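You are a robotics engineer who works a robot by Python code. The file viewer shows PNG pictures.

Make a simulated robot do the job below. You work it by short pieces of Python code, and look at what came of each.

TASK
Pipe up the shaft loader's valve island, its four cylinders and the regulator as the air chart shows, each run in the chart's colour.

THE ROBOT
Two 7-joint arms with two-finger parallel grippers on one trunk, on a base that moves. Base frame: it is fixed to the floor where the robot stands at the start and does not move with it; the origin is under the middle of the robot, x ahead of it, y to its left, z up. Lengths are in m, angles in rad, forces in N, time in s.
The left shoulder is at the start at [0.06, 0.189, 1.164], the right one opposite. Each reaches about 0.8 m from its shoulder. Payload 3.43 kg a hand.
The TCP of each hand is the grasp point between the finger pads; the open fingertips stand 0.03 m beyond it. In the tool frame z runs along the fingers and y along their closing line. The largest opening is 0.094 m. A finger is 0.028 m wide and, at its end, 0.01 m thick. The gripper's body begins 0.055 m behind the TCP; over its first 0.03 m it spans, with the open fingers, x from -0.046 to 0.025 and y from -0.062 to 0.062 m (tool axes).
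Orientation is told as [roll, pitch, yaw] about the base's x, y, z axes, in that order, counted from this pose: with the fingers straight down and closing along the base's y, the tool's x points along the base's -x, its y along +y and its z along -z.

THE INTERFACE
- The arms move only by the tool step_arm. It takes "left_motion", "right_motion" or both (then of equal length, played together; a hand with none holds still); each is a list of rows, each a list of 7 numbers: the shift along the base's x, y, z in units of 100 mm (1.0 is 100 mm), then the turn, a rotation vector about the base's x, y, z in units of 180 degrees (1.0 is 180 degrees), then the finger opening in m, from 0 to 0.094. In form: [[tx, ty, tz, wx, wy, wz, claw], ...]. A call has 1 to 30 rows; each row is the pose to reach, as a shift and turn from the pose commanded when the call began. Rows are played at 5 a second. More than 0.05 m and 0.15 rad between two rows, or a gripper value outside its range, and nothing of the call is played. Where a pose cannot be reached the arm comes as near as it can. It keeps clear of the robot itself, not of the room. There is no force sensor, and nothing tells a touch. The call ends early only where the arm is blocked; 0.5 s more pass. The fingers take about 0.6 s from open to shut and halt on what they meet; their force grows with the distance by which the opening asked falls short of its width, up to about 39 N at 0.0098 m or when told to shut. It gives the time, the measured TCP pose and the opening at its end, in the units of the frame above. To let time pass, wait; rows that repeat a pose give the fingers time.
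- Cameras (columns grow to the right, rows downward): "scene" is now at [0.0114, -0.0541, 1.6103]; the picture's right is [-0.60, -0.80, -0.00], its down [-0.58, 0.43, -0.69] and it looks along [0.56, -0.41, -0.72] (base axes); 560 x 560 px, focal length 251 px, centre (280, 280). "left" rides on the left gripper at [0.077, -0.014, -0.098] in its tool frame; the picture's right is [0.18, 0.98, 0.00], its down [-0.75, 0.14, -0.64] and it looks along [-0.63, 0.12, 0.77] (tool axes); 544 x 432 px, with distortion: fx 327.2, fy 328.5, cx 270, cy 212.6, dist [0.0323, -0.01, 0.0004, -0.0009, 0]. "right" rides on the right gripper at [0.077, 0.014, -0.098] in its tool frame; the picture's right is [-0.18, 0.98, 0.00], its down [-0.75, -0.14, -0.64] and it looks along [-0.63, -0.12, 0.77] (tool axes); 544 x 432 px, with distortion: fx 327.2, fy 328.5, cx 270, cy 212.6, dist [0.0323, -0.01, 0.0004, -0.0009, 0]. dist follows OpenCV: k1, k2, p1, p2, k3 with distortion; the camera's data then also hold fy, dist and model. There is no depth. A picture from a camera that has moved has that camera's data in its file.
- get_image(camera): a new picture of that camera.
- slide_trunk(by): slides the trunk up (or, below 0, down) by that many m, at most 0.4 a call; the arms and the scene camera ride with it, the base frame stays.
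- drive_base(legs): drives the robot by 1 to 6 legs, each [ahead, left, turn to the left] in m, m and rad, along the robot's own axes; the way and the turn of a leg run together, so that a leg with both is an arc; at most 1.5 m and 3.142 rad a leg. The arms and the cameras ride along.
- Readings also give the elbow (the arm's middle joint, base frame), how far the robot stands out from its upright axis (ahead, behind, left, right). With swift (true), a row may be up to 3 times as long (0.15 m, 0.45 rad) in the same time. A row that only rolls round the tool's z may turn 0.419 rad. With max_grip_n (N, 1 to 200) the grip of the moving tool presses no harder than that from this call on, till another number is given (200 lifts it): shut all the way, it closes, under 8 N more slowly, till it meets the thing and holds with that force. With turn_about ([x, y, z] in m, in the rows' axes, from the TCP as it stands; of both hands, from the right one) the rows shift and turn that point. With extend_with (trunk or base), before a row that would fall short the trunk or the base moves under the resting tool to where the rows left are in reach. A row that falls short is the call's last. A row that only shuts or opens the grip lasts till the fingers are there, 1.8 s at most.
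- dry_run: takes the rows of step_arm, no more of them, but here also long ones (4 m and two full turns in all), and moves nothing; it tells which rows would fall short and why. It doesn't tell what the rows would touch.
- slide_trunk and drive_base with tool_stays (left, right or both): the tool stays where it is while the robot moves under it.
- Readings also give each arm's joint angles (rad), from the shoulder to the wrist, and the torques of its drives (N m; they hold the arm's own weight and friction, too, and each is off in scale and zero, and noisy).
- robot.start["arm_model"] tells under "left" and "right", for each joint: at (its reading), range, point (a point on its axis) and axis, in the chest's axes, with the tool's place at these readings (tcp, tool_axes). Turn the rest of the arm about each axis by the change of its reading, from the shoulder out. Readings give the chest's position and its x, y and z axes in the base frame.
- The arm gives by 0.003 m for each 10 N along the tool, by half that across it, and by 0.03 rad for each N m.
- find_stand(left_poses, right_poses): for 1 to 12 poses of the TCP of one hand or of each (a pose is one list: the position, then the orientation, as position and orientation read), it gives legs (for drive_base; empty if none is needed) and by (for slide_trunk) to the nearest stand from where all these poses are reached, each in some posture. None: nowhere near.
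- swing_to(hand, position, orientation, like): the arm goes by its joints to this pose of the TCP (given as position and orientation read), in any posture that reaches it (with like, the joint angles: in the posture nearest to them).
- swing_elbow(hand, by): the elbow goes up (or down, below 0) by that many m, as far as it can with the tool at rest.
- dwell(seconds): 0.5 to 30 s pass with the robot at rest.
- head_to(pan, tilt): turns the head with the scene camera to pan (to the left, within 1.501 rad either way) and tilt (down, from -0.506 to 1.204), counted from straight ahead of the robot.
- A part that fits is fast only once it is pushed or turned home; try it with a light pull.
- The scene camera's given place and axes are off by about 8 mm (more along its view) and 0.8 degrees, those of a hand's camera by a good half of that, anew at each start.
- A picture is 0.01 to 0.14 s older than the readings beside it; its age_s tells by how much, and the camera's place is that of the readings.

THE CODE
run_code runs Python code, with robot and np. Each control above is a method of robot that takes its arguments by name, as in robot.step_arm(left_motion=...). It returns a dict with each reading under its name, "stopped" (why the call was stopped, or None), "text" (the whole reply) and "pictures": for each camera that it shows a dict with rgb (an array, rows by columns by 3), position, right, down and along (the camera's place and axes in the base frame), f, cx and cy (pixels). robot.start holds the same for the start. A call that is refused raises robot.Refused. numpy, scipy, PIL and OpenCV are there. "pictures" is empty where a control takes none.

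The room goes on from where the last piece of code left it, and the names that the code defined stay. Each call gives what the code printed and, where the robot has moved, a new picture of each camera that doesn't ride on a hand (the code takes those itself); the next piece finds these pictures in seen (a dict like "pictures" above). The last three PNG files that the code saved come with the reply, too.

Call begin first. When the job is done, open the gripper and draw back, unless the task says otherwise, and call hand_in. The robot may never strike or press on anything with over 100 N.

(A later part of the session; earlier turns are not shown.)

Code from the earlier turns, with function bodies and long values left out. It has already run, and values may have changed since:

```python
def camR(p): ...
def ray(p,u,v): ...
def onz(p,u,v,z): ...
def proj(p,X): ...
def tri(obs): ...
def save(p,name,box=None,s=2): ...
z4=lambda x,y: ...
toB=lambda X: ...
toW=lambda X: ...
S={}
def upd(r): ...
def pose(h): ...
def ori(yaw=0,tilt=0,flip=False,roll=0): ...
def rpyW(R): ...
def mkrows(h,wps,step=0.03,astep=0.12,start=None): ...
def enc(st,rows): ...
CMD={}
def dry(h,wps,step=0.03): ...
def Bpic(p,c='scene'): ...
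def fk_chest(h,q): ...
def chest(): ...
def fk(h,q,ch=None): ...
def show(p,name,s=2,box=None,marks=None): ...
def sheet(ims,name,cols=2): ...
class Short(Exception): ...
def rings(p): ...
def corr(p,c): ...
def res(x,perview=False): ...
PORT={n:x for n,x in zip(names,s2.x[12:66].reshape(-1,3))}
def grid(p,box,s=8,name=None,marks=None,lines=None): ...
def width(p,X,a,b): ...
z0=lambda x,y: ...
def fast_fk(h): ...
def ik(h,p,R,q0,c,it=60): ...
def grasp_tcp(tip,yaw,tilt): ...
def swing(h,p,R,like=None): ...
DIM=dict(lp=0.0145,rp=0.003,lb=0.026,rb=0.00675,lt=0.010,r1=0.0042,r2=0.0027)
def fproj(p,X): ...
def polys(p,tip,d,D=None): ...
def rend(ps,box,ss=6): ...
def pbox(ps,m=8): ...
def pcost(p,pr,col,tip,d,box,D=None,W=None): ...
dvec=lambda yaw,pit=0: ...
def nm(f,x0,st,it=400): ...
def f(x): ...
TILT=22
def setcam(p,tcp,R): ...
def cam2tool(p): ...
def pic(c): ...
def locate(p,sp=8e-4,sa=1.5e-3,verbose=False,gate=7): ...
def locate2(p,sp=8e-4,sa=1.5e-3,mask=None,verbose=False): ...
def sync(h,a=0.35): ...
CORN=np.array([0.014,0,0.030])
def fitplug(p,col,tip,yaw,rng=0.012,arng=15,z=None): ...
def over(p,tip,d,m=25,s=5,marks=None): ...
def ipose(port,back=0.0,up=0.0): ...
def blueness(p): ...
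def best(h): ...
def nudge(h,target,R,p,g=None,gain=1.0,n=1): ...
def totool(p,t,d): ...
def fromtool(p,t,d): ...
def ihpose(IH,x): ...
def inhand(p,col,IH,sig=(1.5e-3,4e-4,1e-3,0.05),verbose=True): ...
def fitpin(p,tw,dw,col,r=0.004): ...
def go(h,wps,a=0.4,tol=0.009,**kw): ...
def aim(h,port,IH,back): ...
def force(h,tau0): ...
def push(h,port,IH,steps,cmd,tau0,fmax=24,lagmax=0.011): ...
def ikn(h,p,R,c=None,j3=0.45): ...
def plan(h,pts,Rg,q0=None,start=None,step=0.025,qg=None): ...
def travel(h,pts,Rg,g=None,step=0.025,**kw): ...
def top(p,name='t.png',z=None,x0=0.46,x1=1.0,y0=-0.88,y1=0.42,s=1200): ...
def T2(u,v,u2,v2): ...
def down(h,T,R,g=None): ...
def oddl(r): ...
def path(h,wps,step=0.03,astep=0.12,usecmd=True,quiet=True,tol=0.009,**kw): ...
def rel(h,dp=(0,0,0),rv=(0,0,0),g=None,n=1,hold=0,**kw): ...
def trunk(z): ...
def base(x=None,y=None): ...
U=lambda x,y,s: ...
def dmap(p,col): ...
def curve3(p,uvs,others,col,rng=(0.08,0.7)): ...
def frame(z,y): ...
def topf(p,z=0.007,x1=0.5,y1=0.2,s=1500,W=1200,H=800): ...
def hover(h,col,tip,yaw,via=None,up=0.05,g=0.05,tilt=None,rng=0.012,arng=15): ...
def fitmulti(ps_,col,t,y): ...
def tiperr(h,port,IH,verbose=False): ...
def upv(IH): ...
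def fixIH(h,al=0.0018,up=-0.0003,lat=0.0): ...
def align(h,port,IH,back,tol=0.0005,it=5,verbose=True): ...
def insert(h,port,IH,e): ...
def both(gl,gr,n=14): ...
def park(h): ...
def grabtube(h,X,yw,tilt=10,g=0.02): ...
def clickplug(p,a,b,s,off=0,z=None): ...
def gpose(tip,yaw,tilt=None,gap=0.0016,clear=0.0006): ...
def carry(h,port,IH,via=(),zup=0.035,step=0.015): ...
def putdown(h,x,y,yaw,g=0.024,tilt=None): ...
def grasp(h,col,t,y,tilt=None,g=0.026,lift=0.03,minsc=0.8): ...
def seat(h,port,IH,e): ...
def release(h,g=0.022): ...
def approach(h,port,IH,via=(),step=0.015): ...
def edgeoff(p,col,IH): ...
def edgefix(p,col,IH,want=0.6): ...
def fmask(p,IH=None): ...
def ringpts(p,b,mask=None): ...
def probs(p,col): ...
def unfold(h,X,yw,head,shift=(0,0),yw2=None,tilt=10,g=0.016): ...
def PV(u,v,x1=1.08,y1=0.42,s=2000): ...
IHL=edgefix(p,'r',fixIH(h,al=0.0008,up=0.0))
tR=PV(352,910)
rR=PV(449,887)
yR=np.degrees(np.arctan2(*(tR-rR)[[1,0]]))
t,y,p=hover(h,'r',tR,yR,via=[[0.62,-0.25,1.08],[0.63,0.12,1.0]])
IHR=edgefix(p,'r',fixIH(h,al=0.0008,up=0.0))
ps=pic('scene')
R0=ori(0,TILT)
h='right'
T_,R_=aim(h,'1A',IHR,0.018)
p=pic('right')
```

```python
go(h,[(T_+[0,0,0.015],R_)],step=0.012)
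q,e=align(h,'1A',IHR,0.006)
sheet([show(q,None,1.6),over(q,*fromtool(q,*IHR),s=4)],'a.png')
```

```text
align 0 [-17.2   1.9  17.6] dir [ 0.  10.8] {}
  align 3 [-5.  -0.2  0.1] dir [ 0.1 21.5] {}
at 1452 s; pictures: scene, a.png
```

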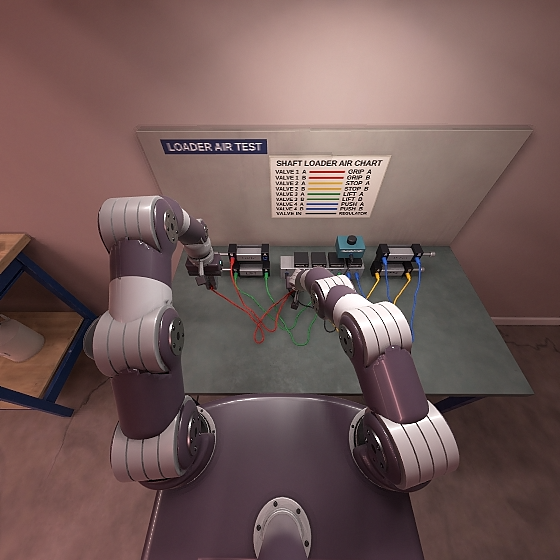

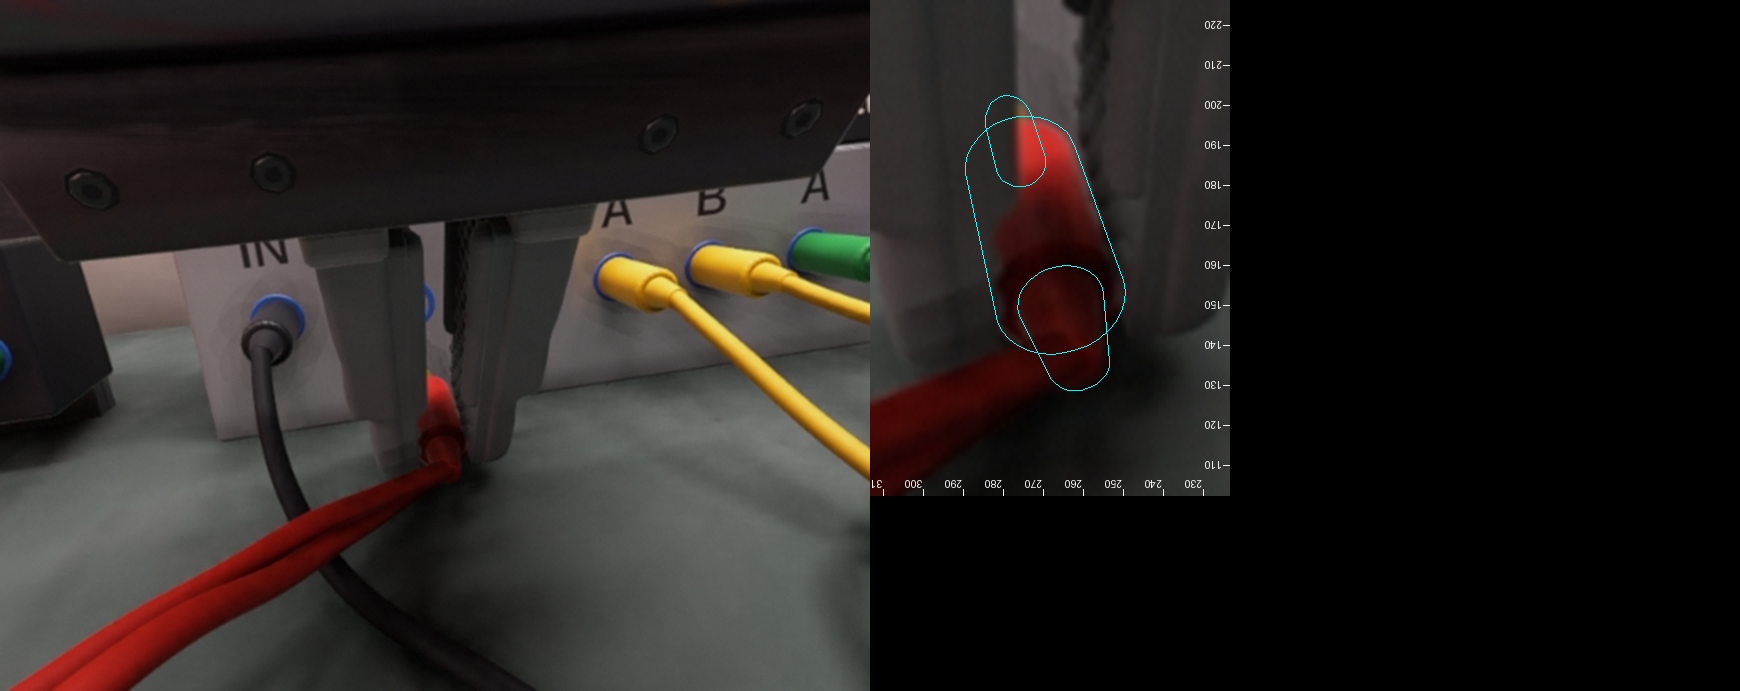

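```python
R0=np.diag([-1.,1,-1])
for k in CMD: CMD[k]=pose(k)
P_,Rr=pose('right');print(P_,Rr[:,2],'corner',P_+Rr@CORN,'tip',P_+Rr@IHR[0]);print(pose('left'))
go('right',[(P_+[-0.01,0,0.02],Rr),(P_+[-0.03,0,0.07],ori(0,TILT))],step=0.01)
go('right',[(P_+[-0.04,0.045,0.10],ori(0,TILT))],step=0.02)
p=pic('right');show(p,'a.png',2)
sheet([over(p,PORT[n]+[DIM['lp'],0,0],np.array([1.,0,0]),s=5) for n in ('1B','2A','2B')]+[over(p,*fromtool(p,*IHR),s=4)],'b.png',4)
```

```text
[ 0.9157 -0.1207  0.879 ] [ 0.5455 -0.0048 -0.8381] corner [ 0.9203 -0.1208  0.8462] tip [ 0.9601 -0.1208  0.8599]
(array([0.7816, 0.1715, 1.071 ]), array([[-1.    , -0.0031,  0.    ],
       [-0.0031,  1.    , -0.004 ],
       [ 0.    , -0.004 , -1.    ]]))
at 1455 s; pictures: scene, a.png, b.png
```

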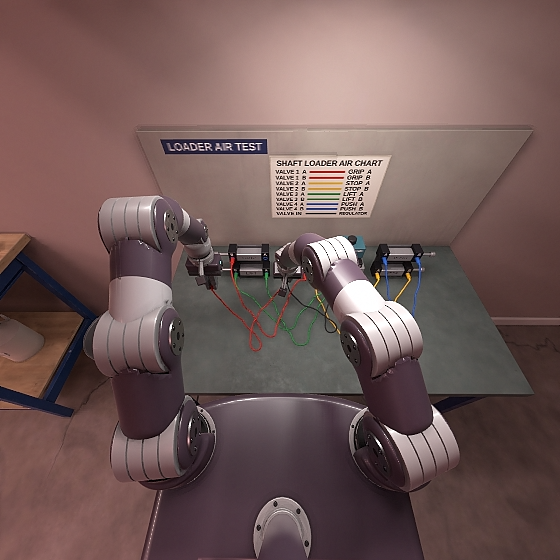

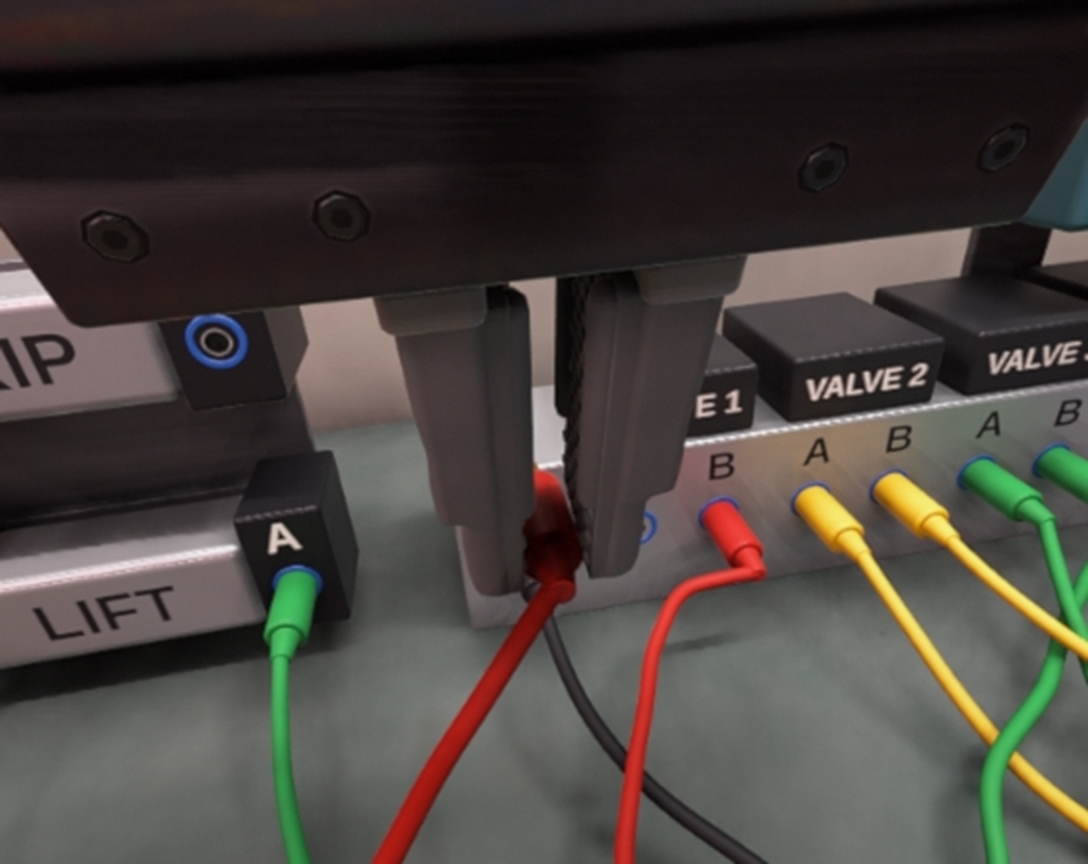

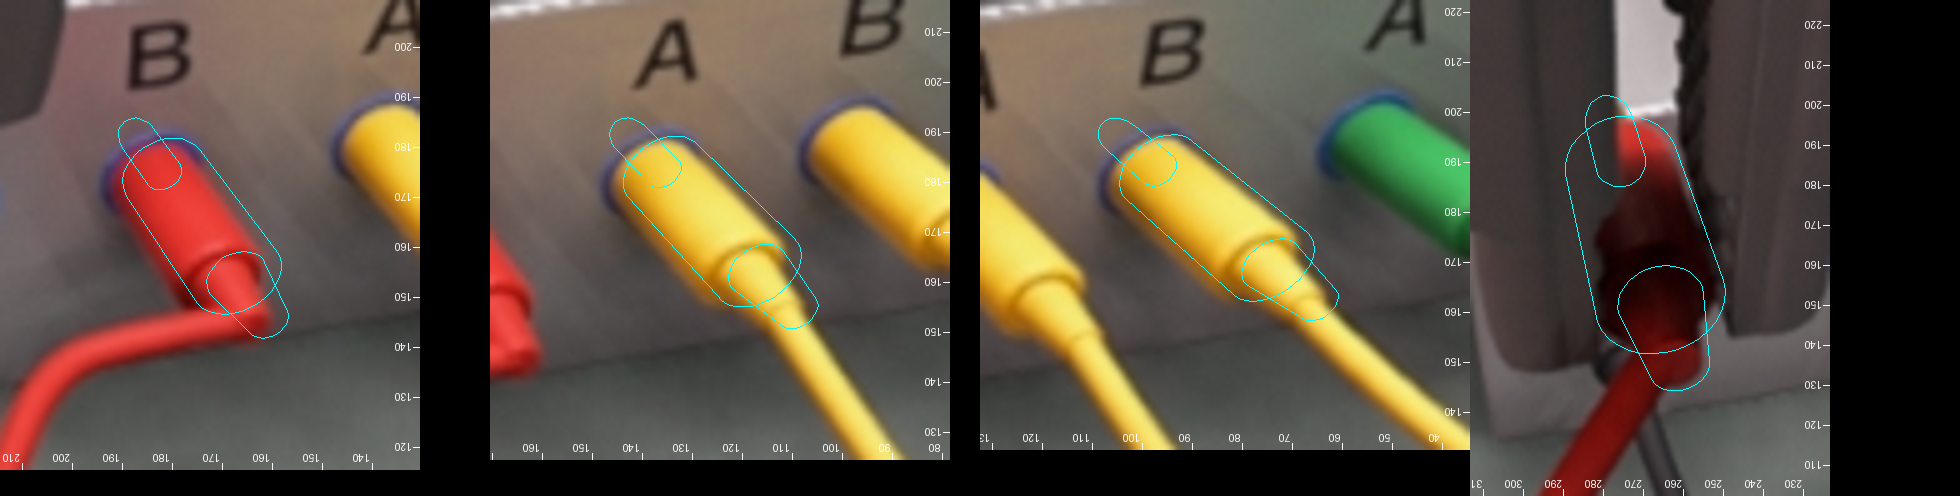

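```python
travel('left',[[0.78,0.17,1.07]],ori(0,TILT),step=0.02)
h='right'
q,e=approach(h,'1A',IHR)
```

```text
q [-0.248, 1.208, 0.295, 0.92, -0.265, 0.356, 0.492] gap 0.0125
  align 0 [-17.8  -0.6  15.4] dir [-0.3  0. ] {'IN': 25, '2A': 13, '2B': 14, '3A': 21, '3B': 21, 'LIFTA': 20}
  align 1 [-7.3 -0.4  0.1] dir [-0.3 -0.1] {'IN': 24, '1A': 10, '2A': 14, '2B': 15, '3A': 19, 'LIFTA': 11}
at 1460 s; pictures: scene, a.png
```

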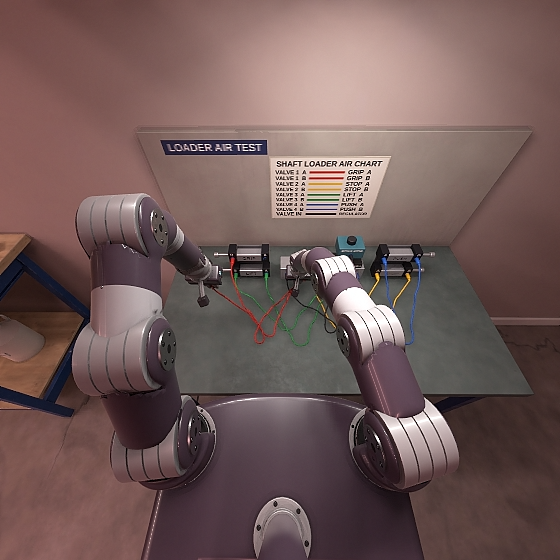

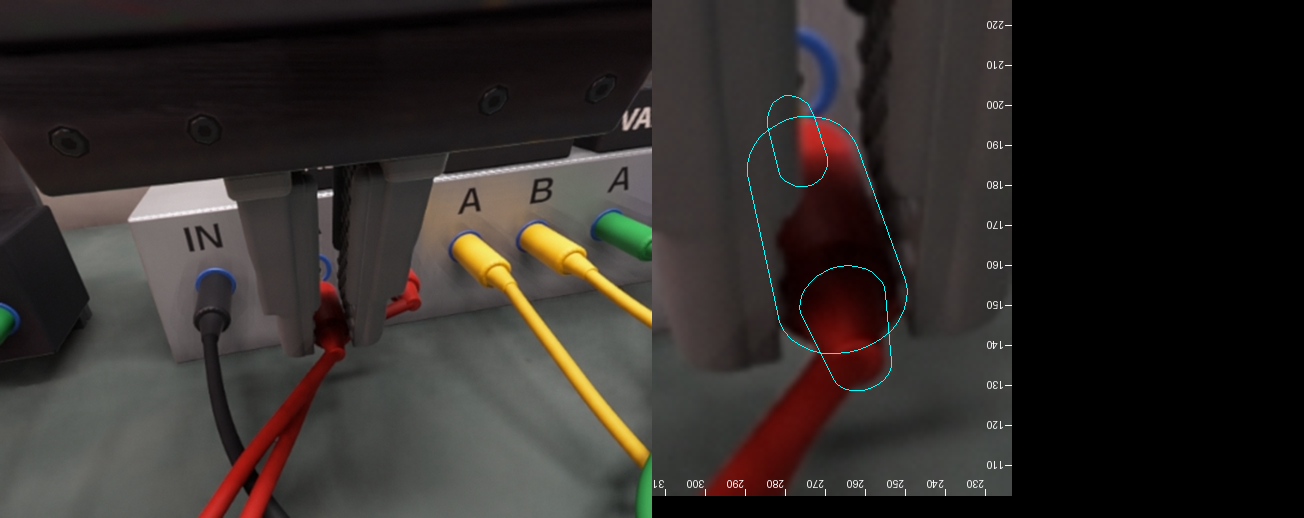

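```python
seat(h,'1A',IHR,e)
p=pic('right');show(p,'c.png',1.5)
```

```text
cmd 3.0 tip [ 2.3 -0.2  0.8] F [ 2. -0.  1.] gap 0.0122
  cmd 6.0 tip [ 4.4 -0.2  0.4] F [ 2. -1. -0.] gap 0.0122
  cmd 9.0 tip [ 6.2 -0.2  0.3] F [ 5. -1.  3.] gap 0.0122
  cmd 12.0 tip [ 6.8 -0.2 -0.1] F [ 7. -1.  3.] gap 0.0122
  cmd 15.0 tip [ 7.9 -0.2 -0.2] F [11. -1.  5.] gap 0.0122
  cmd 18.0 tip [11.3 -0.2 -0.3] F [10. -1.  5.] gap 0.0122
  cmd 21.0 tip [11.9 -0.2 -0.5] F [15. -1.  5.] gap 0.0122
  cmd 13.9 tip [12.1 -0.2 -0.1] F [ 5.  1. -1.] gap 0.0123
  cmd 11.9 tip [12.  -0.1 -0. ] F [ 1.  0. -1.] gap 0.0123
  cmd 9.9 tip [12.  -0.1  0.2] F [-3.  1. -1.] gap 0.0123
  cmd 7.9 tip [11.9 -0.1  0.4] F [-5.  0. -1.] gap 0.0123
  deepest 11.9, under pull 11.9 (F -5)
Traceback (most recent call last):
  File "code183", line 1, in <module>
    seat(h,'1A',IHR,e)
    ~~~~^^^^^^^^^^^^^^
  File "code87", line 4, in seat
    if not(d>0.0122 and e2>d-0.001): raise Short('check seat')
                                     ^^^^^^^^^^^^^^^^^^^^^^^^^
Short: check seat
at 1467 s; pictures: scene, b.png
```

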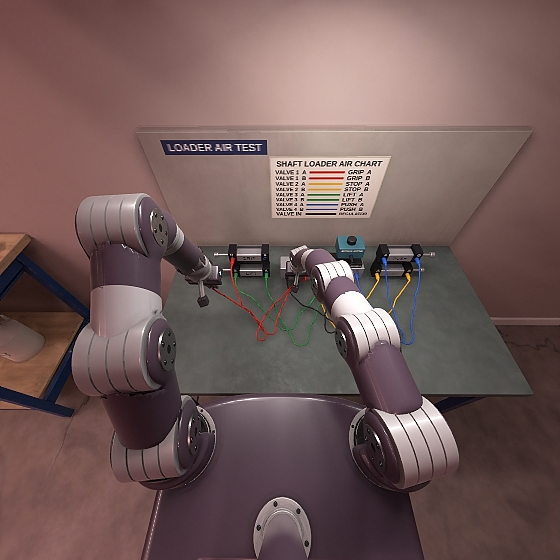

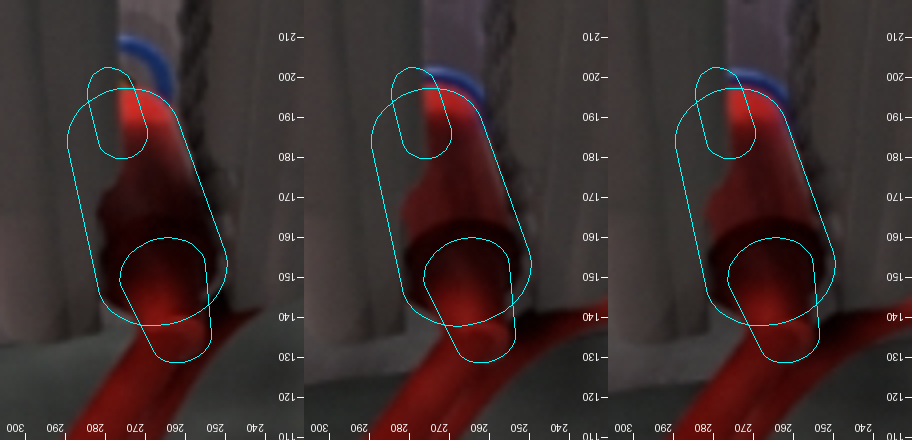

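```python
release(h)
go(h,[(np.array([0.905,-0.055,0.975]),ori(-35,15),0.08)],step=0.02)
p=best(h);show(p,'a.png',2)
sheet([over(p,PORT[n]+[DIM['lp'],0,0],np.array([1.,0,0]),s=6) for n in ('IN','1A','1B')],'b.png',3)
```

```text
at 1471 s; pictures: scene, a.png, b.png
```

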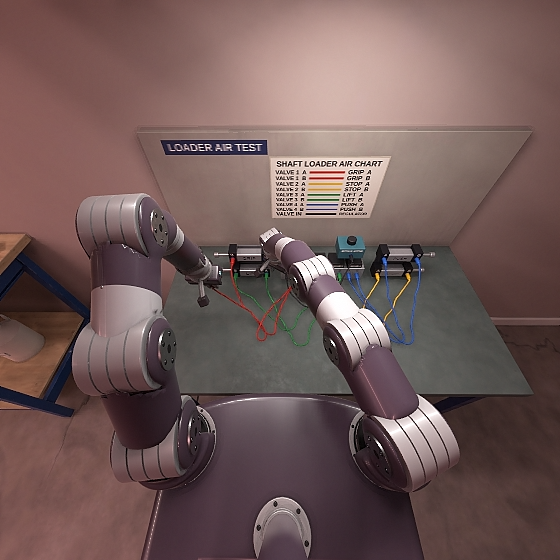

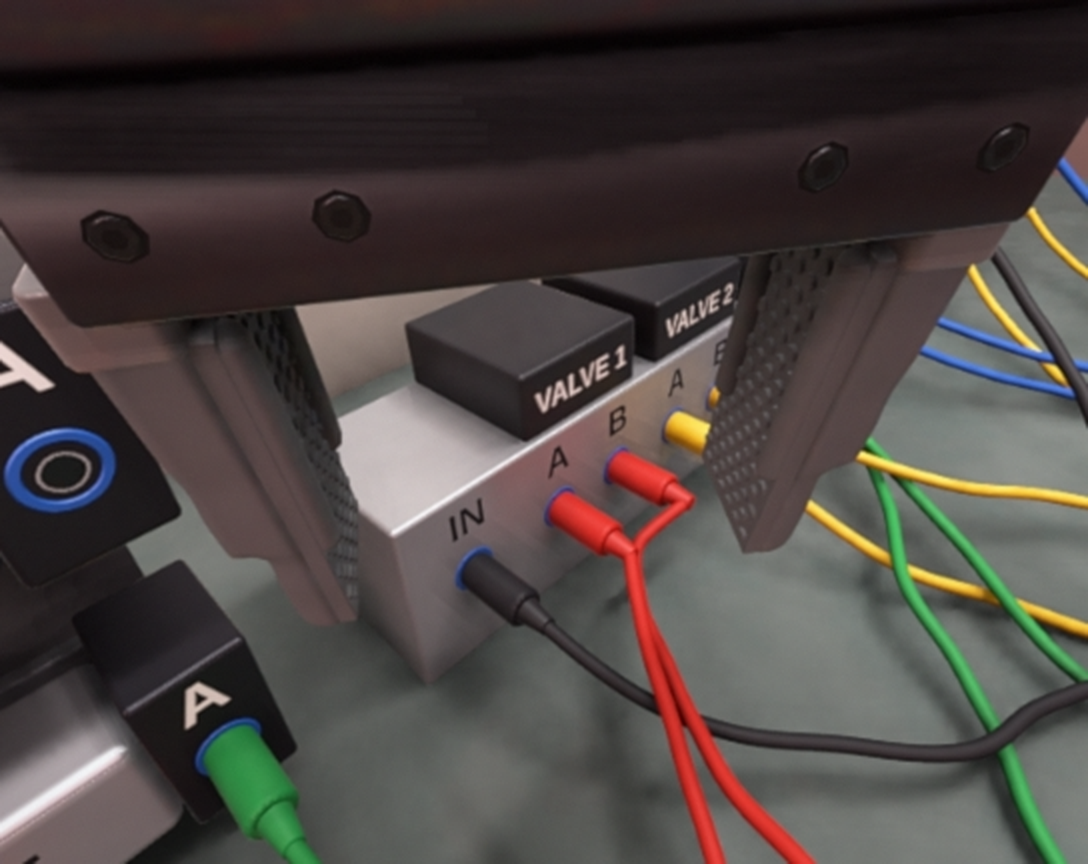

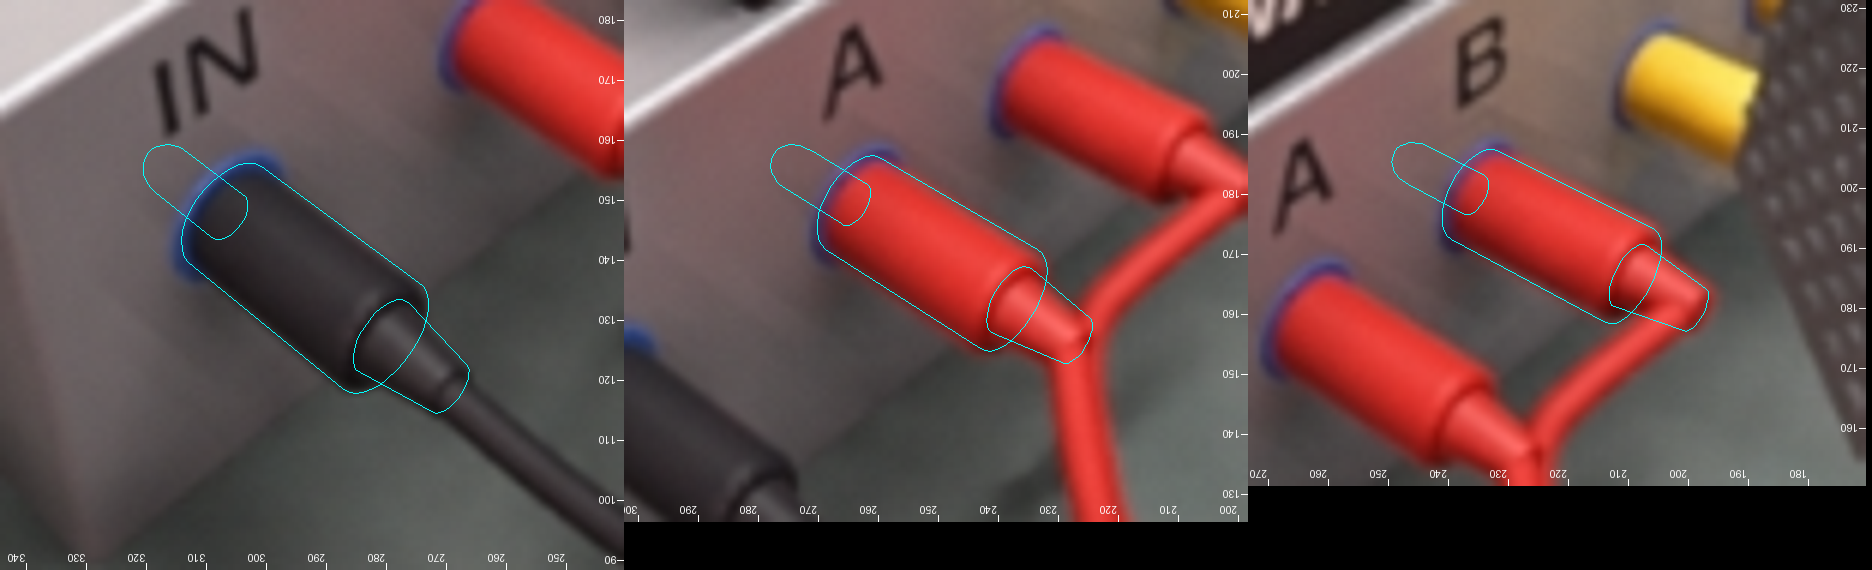

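```python
rel('right',(-0.05,-0.02,0.04),g=0.04,n=4);park('right')
h='left'
q,e=approach(h,'GRIPA',IHL,via=[[0.80,0.03,1.07]])
```

```text
q [-0.237, 1.084, 0.021, 1.264, -0.222, 0.407, 0.421] gap 0.0119
  align 0 [-18.4  -1.6  14.6] dir [-0.1 -0.1] {'IN': 27, '1A': 18, '1B': 17, 'GRIPB': 21, 'LIFTA': 14, 'LIFTB': 24}
  align 1 [-6.2 -0.  -0.3] dir [-0.1 -0.2] {'IN': 26, '1A': 17, '1B': 14, 'GRIPB': 18, 'LIFTA': 12, 'LIFTB': 22}
at 1483 s; pictures: scene, a.png
```

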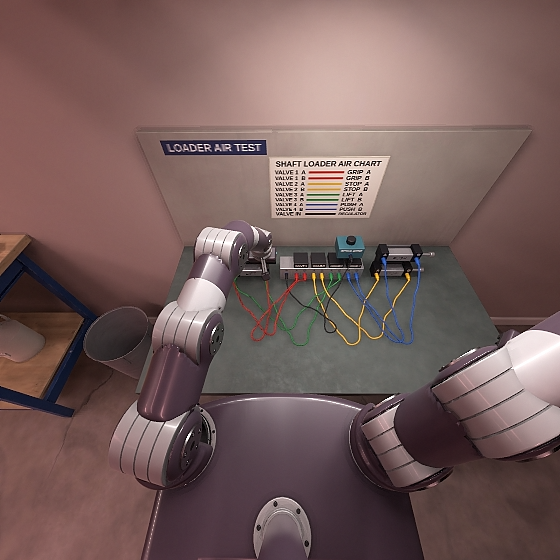

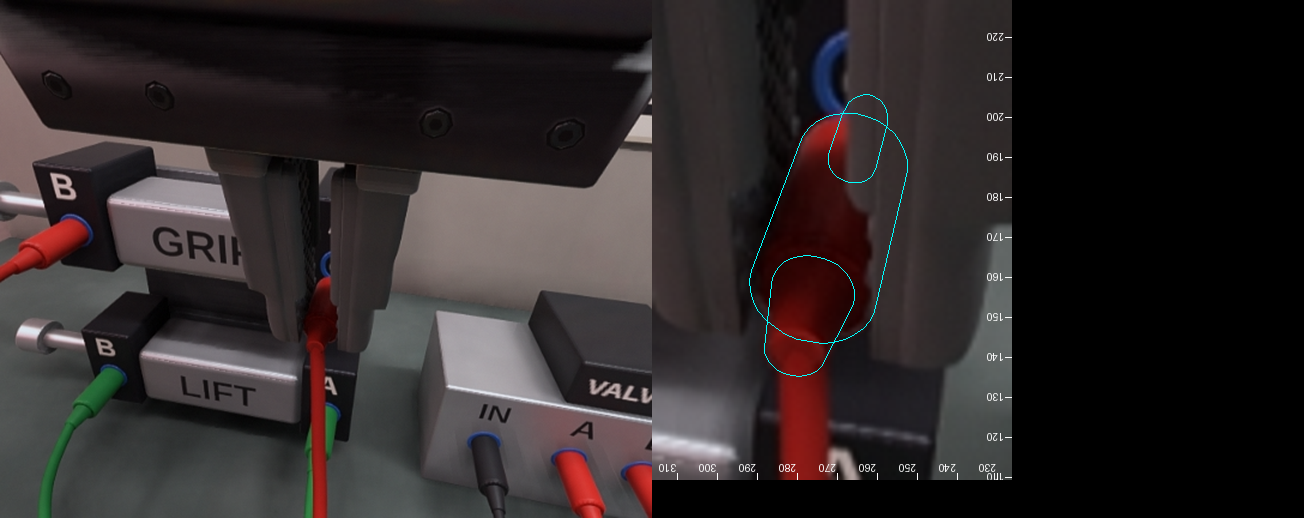

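```python
seat(h,'GRIPA',IHL,e)
p=pic('left');show(p,'c.png',1.5)
```

```text
cmd 3.0 tip [2.2 0.2 0. ] F [ 2. -1. -1.] gap 0.0123
  cmd 6.0 tip [5.3 0.3 0. ] F [ 1. -2.  1.] gap 0.0121
  cmd 9.0 tip [7.3 0.2 0. ] F [ 5. -1. -1.] gap 0.0121
  cmd 12.0 tip [ 8.3  0.3 -0. ] F [ 7. -2. -0.] gap 0.0121
  cmd 15.0 tip [11.4  0.3  0. ] F [ 7. -0.  1.] gap 0.0121
  cmd 18.0 tip [13.5  0.3  0. ] F [ 9.  1. -0.] gap 0.0121
  cmd 21.0 tip [13.4  0.3 -0. ] F [12.  2.  2.] gap 0.0121
  cmd 24.0 tip [13.5  0.3 -0.1] F [16.  1.  0.] gap 0.0121
  cmd 15.5 tip [13.5  0.4  0. ] F [ 4. -0.  1.] gap 0.0121
  cmd 13.5 tip [13.4  0.4  0.1] F [-1. -0.  2.] gap 0.0121
  cmd 11.5 tip [13.3  0.2  0.1] F [-4. -1.  0.] gap 0.0121
  deepest 13.5, under pull 13.3 (F -4)
at 1492 s; pictures: scene, b.png, c.png
```

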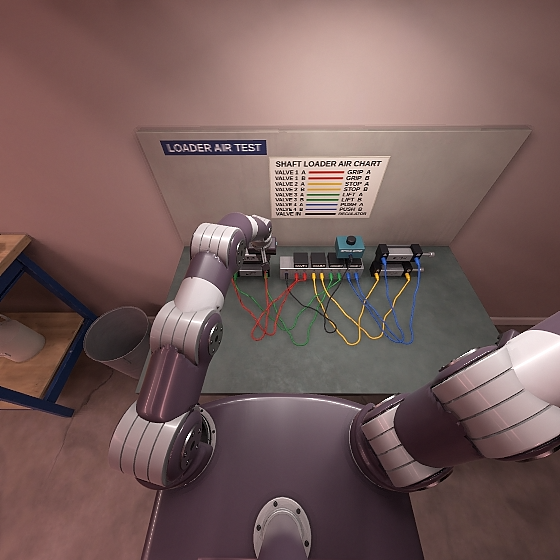

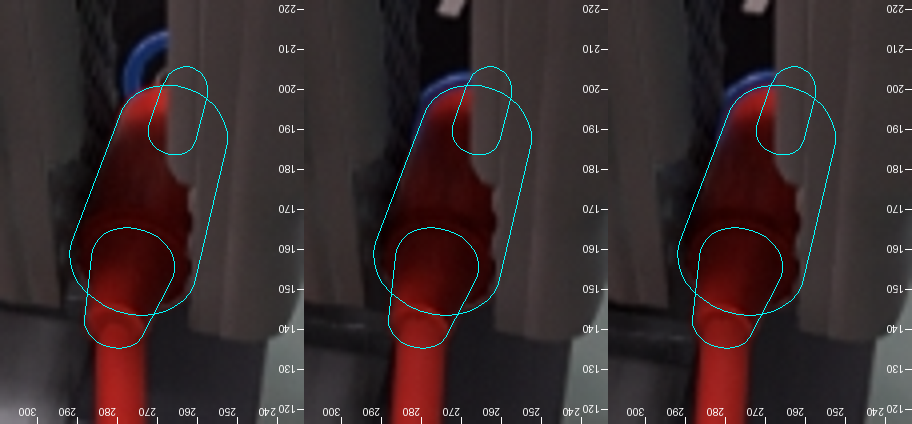

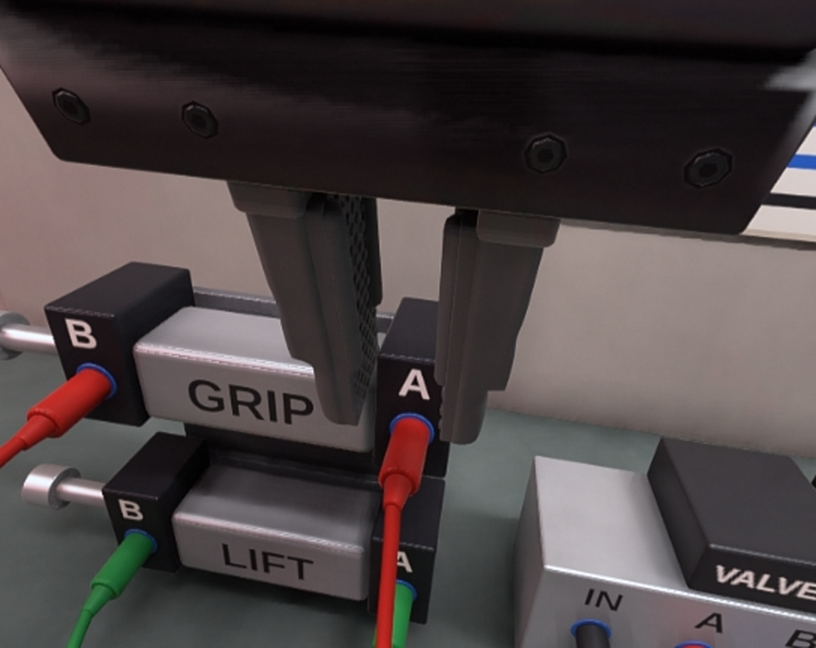

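```python
rel('left',(-0.04,0,0.04),n=3)
views={}
def look(h,yy,names,z=1.075,x=0.885,tilt=-8):
    travel(h,[[x,yy,z]],ori(0,tilt),g=0.094,step=0.03)
    p=best(h);views[yy]=p
    return [over(p,PORT[n]+[DIM['lp'],0,0],np.array([1.,0,0]),s=5,m=8) for n in names],show(p,None,1.4)
o1,v1=look('left',0.075,['GRIPB','GRIPA','LIFTB','LIFTA'],x=0.86)
o2,v2=look('left',-0.14,['IN','1A','1B','2A'],x=0.86,z=1.05)
sheet([v1,v2],'a.png',2);sheet(o1+o2,'b.png',4)
```

```text
Traceback (most recent call last):
  File "code187", line 7, in <module>
    o1,v1=look('left',0.075,['GRIPB','GRIPA','LIFTB','LIFTA'],x=0.86)
          ~~~~^^^^^^^^^^^^^^^^^^^^^^^^^^^^^^^^^^^^^^^^^^^^^^^^^^^^^^^
  File "code187", line 4, in look
    travel(h,[[x,yy,z]],ori(0,tilt),g=0.094,step=0.03)
    ~~~~~~^^^^^^^^^^^^^^^^^^^^^^^^^^^^^^^^^^^^^^^^^^^^
  File "code35", line 20, in travel
    w,Q,ok=plan(h,pts,Rg,step=step,**kw)
           ~~~~^^^^^^^^^^^^^^^^^^^^^^^^^
  File "code35", line 8, in plan
    if not ok: raise Short(f'goal not reachable {qg}')
               ^^^^^^^^^^^^^^^^^^^^^^^^^^^^^^^^^^^^^^^
Short: goal not reachable [-0.0967  0.977   0.0178  1.2511  0.0148  0.9599  0.0883]
at 1493 s; pictures: scene
```

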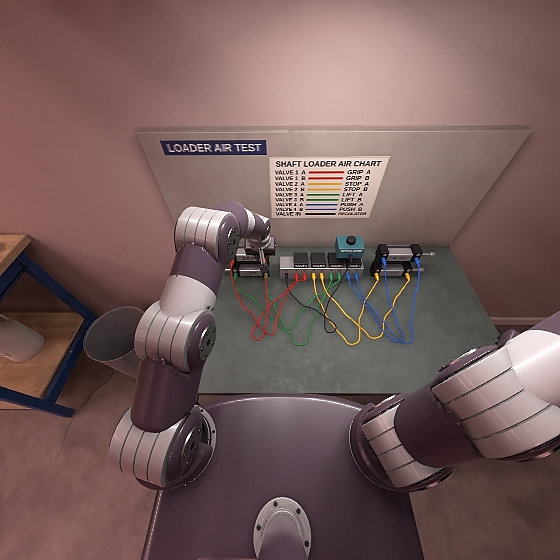

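```python
o1,v1=look('left',0.075,['GRIPB','GRIPA','LIFTB','LIFTA'],x=0.90,z=1.07,tilt=10)
o2,v2=look('left',-0.14,['IN','1A','1B','2A'],x=0.90,z=1.04,tilt=10)
sheet([v1,v2],'a.png',2);sheet(o1+o2,'b.png',4)
```

```text
Traceback (most recent call last):
  File "code188", line 2, in <module>
    o2,v2=look('left',-0.14,['IN','1A','1B','2A'],x=0.90,z=1.04,tilt=10)
          ~~~~^^^^^^^^^^^^^^^^^^^^^^^^^^^^^^^^^^^^^^^^^^^^^^^^^^^^^^^^^^
  File "code187", line 4, in look
    travel(h,[[x,yy,z]],ori(0,tilt),g=0.094,step=0.03)
    ~~~~~~^^^^^^^^^^^^^^^^^^^^^^^^^^^^^^^^^^^^^^^^^^^^
  File "code35", line 20, in travel
    w,Q,ok=plan(h,pts,Rg,step=step,**kw)
           ~~~~^^^^^^^^^^^^^^^^^^^^^^^^^
  File "code35", line 8, in plan
    if not ok: raise Short(f'goal not reachable {qg}')
               ^^^^^^^^^^^^^^^^^^^^^^^^^^^^^^^^^^^^^^^
Short: goal not reachable [-0.4721  1.4828 -0.3989  0.9191 -0.0963  0.9599  0.5191]
at 1494 s; pictures: scene
```

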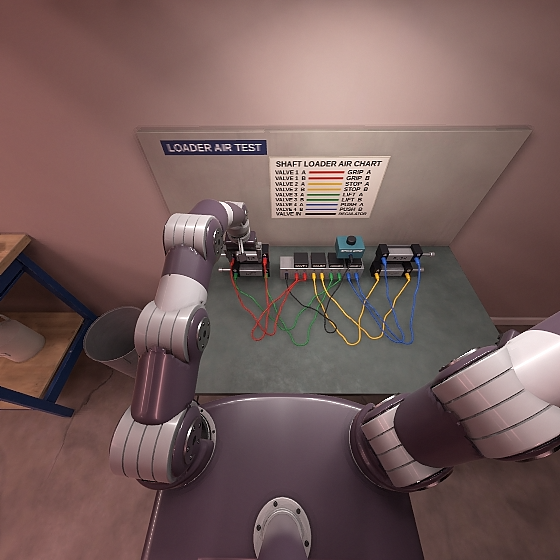

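```python
def snap(names):
    p=best('left')
    return [over(p,PORT[n]+[DIM['lp'],0,0],np.array([1.,0,0]),s=5,m=8) for n in names],show(p,None,1.4)
base(x=0.275,y=-0.27);o2,v2=snap(['IN','1A','1B','2A','2B'])
base(x=0.275,y=-0.44);o3,v3=snap(['3A','3B','4A','4B','REG'])
base(x=0.275,y=-0.66);o4,v4=snap(['PUSHA','PUSHB','STOPA','STOPB'])
sheet([v1,v2,v3,v4],'a.png',2)
al=[im.resize((300,int(im.height*300/im.width))) if im.width>im.height else im.resize((int(im.width*300/im.height),300)) for im in o1+o2+o3+o4]
sheet(al,'b.png',6)
```

```text
base [ 0.2747 -0.2739  1.263 ] 0.12 None
base [ 0.2747 -0.4389  1.2608] 0.03 None
base [ 0.2748 -0.6582  1.2627] 0.13 None
at 1500 s; pictures: scene, a.png, b.png
```

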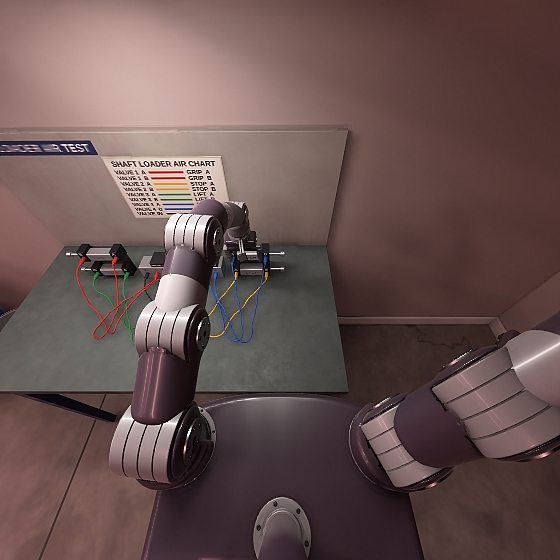

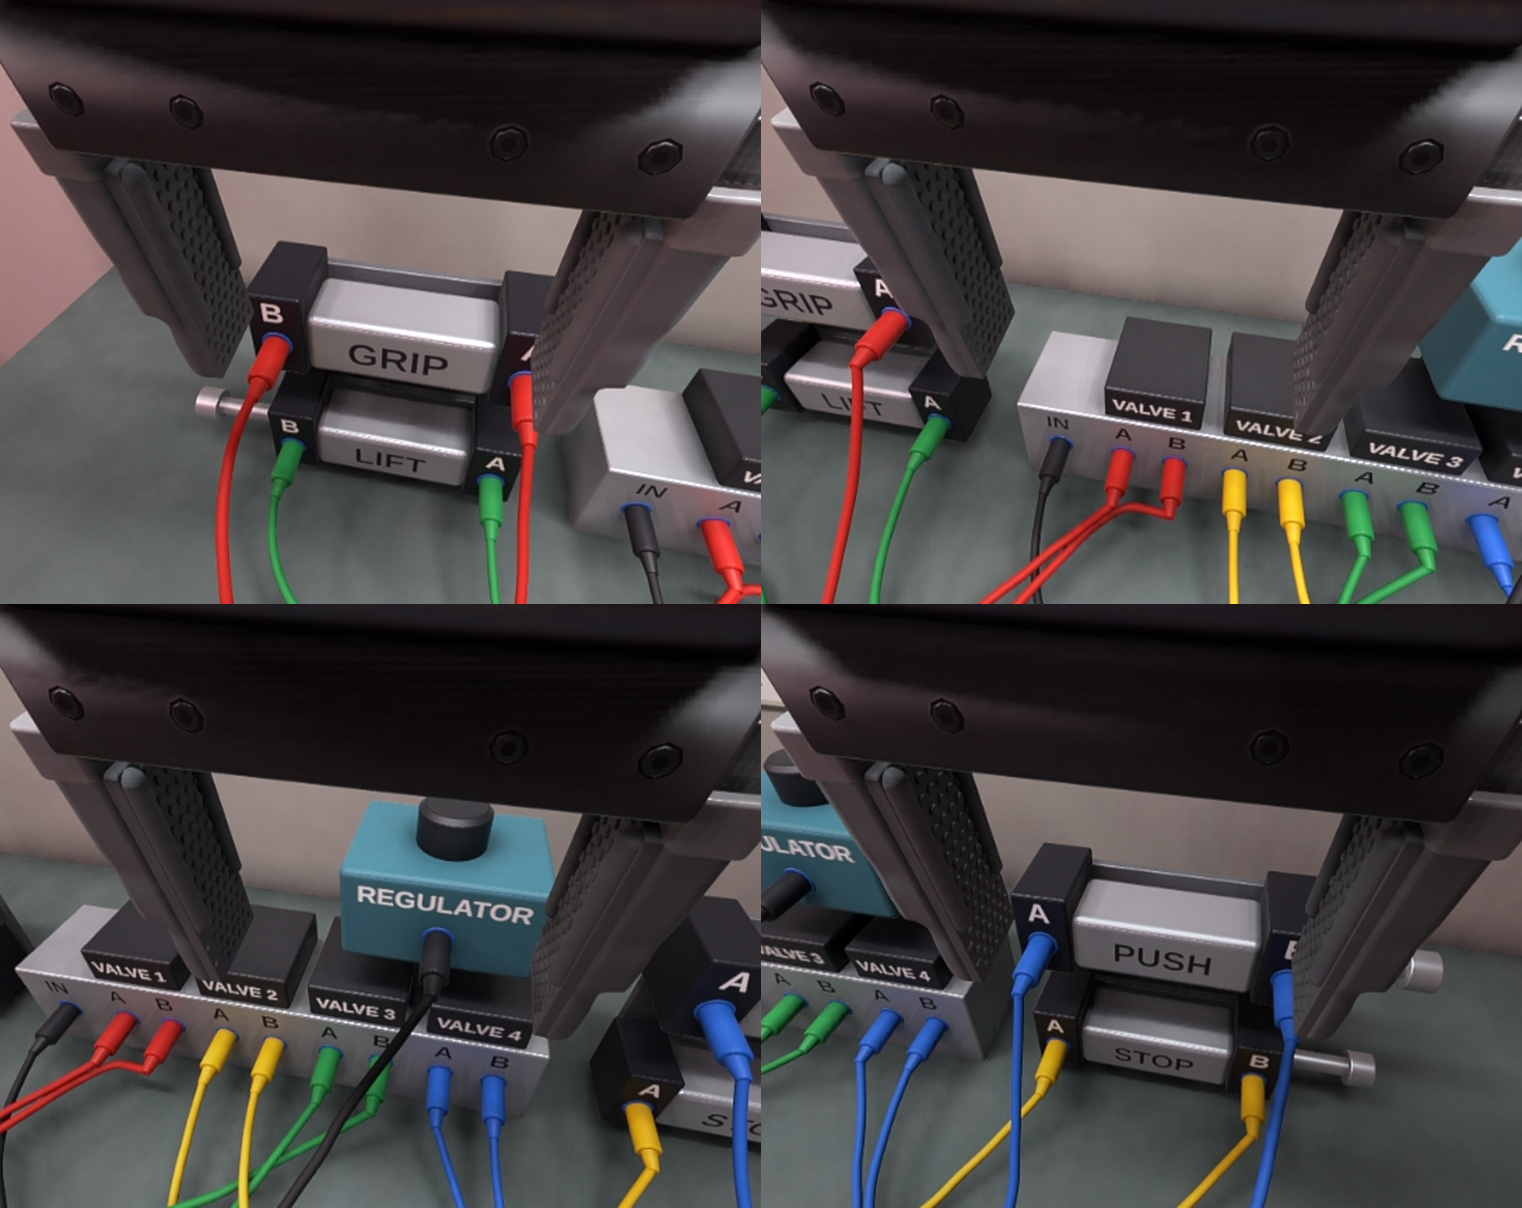

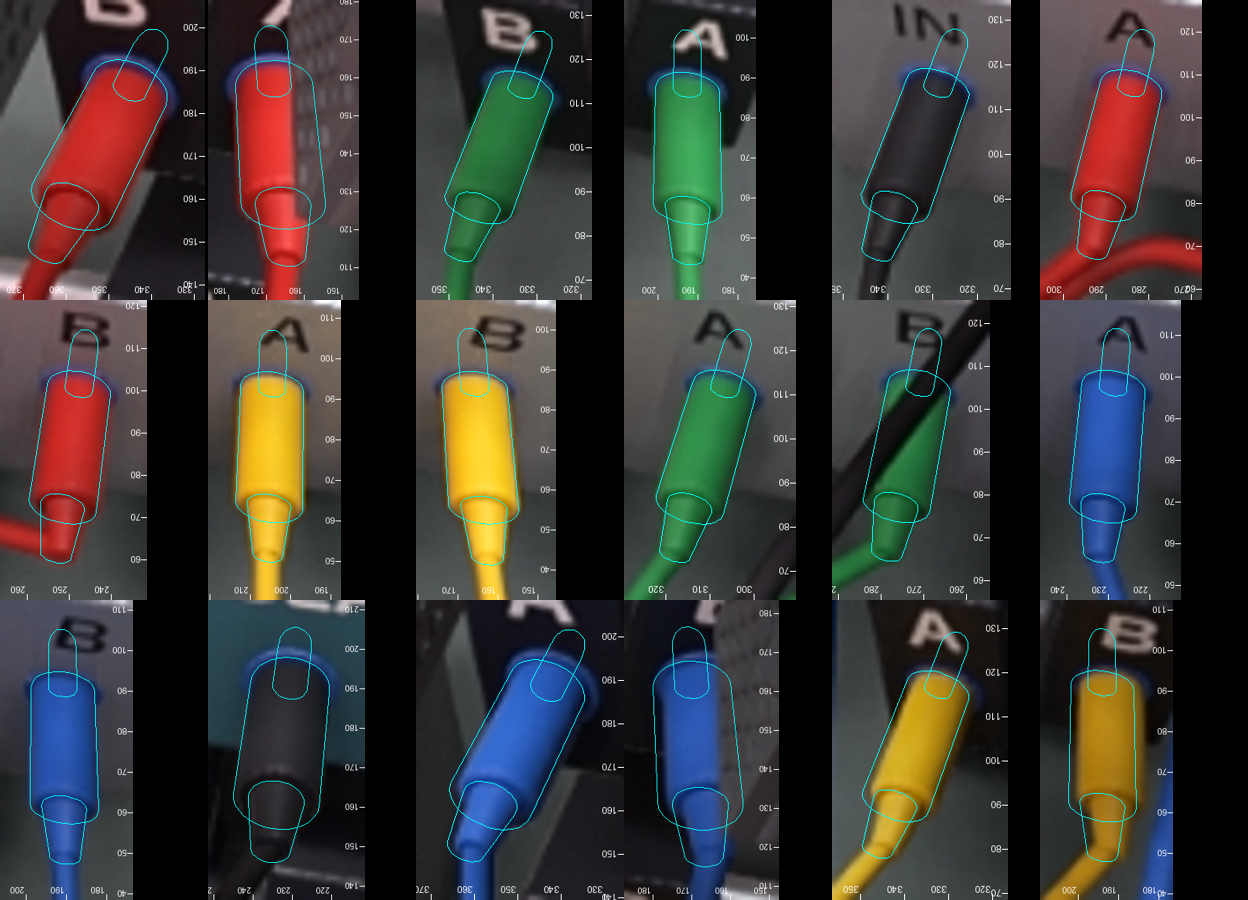

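```python
rel('left',(-0.06,0,0.04),n=3);park('left')
rel('right',g=0.094)
base(x=0.25,y=-0.25)
ps=pic('scene')
top(ps,'a.png',x0=0.5,x1=1.14,y0=-0.72,y1=0.30,s=1600)
show(ps,'b.png',7,box=(205,140,350,225))
base(x=0.08,y=-0.25)
upd(robot.dwell(seconds=3.0))
print(pose('left')[0],pose('right')[0],S['left_finger_gap'],S['right_finger_gap'])
```

```text
base [ 0.2486 -0.2474  1.2623] 0.51 None
base [ 0.0773 -0.2504  1.2624] 0.6 None
[0.3159 0.2925 1.0996] [ 0.3226 -0.7872  1.101 ] 0.0942 0.0938
at 1514 s; pictures: scene, a.png, b.png
```

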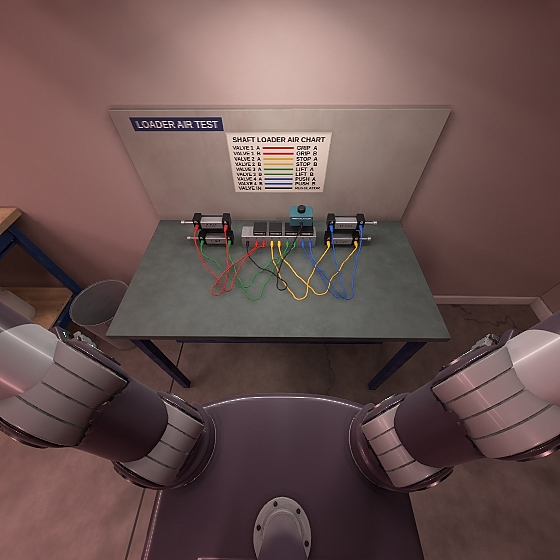

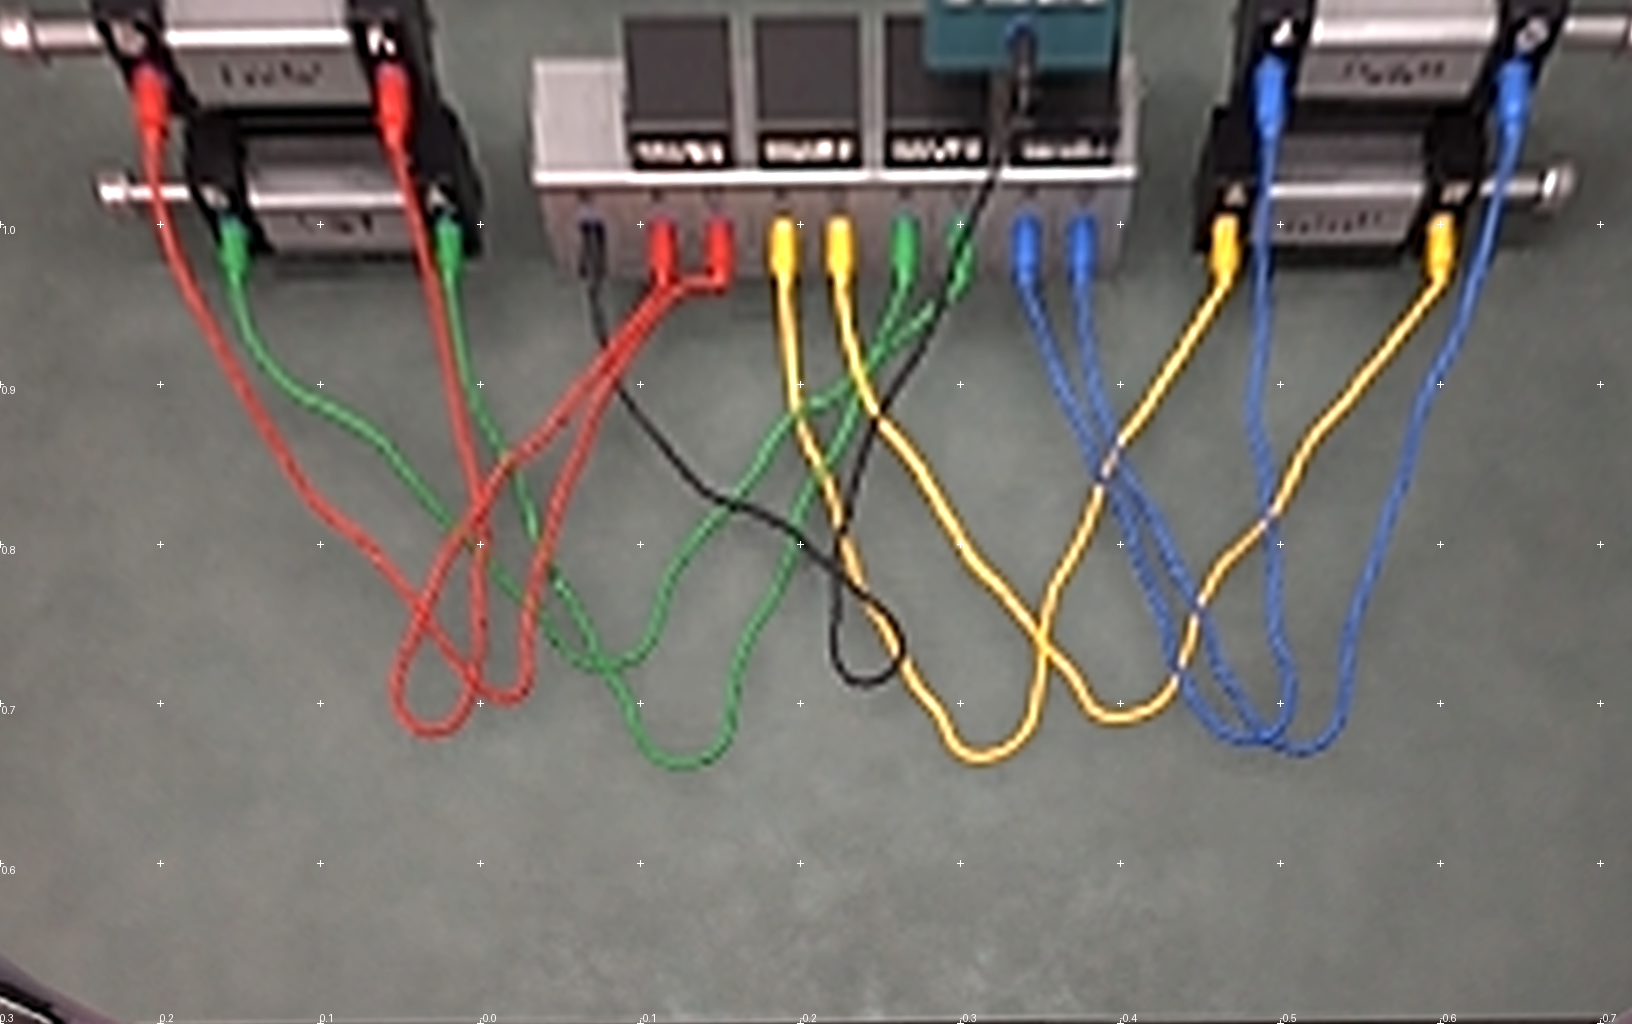

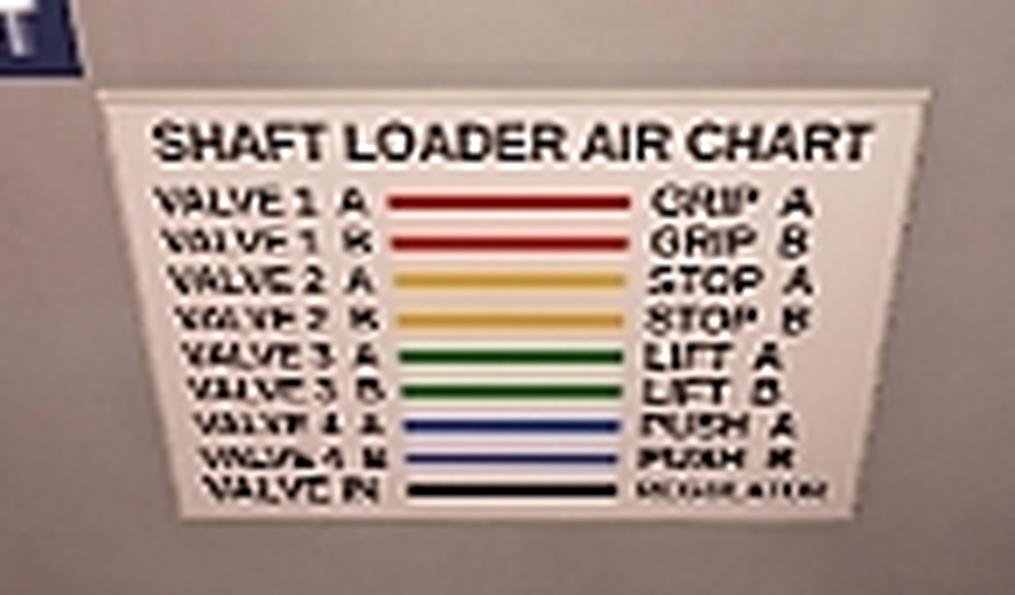

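Request:
hand_in()

```text
Handed in.
```

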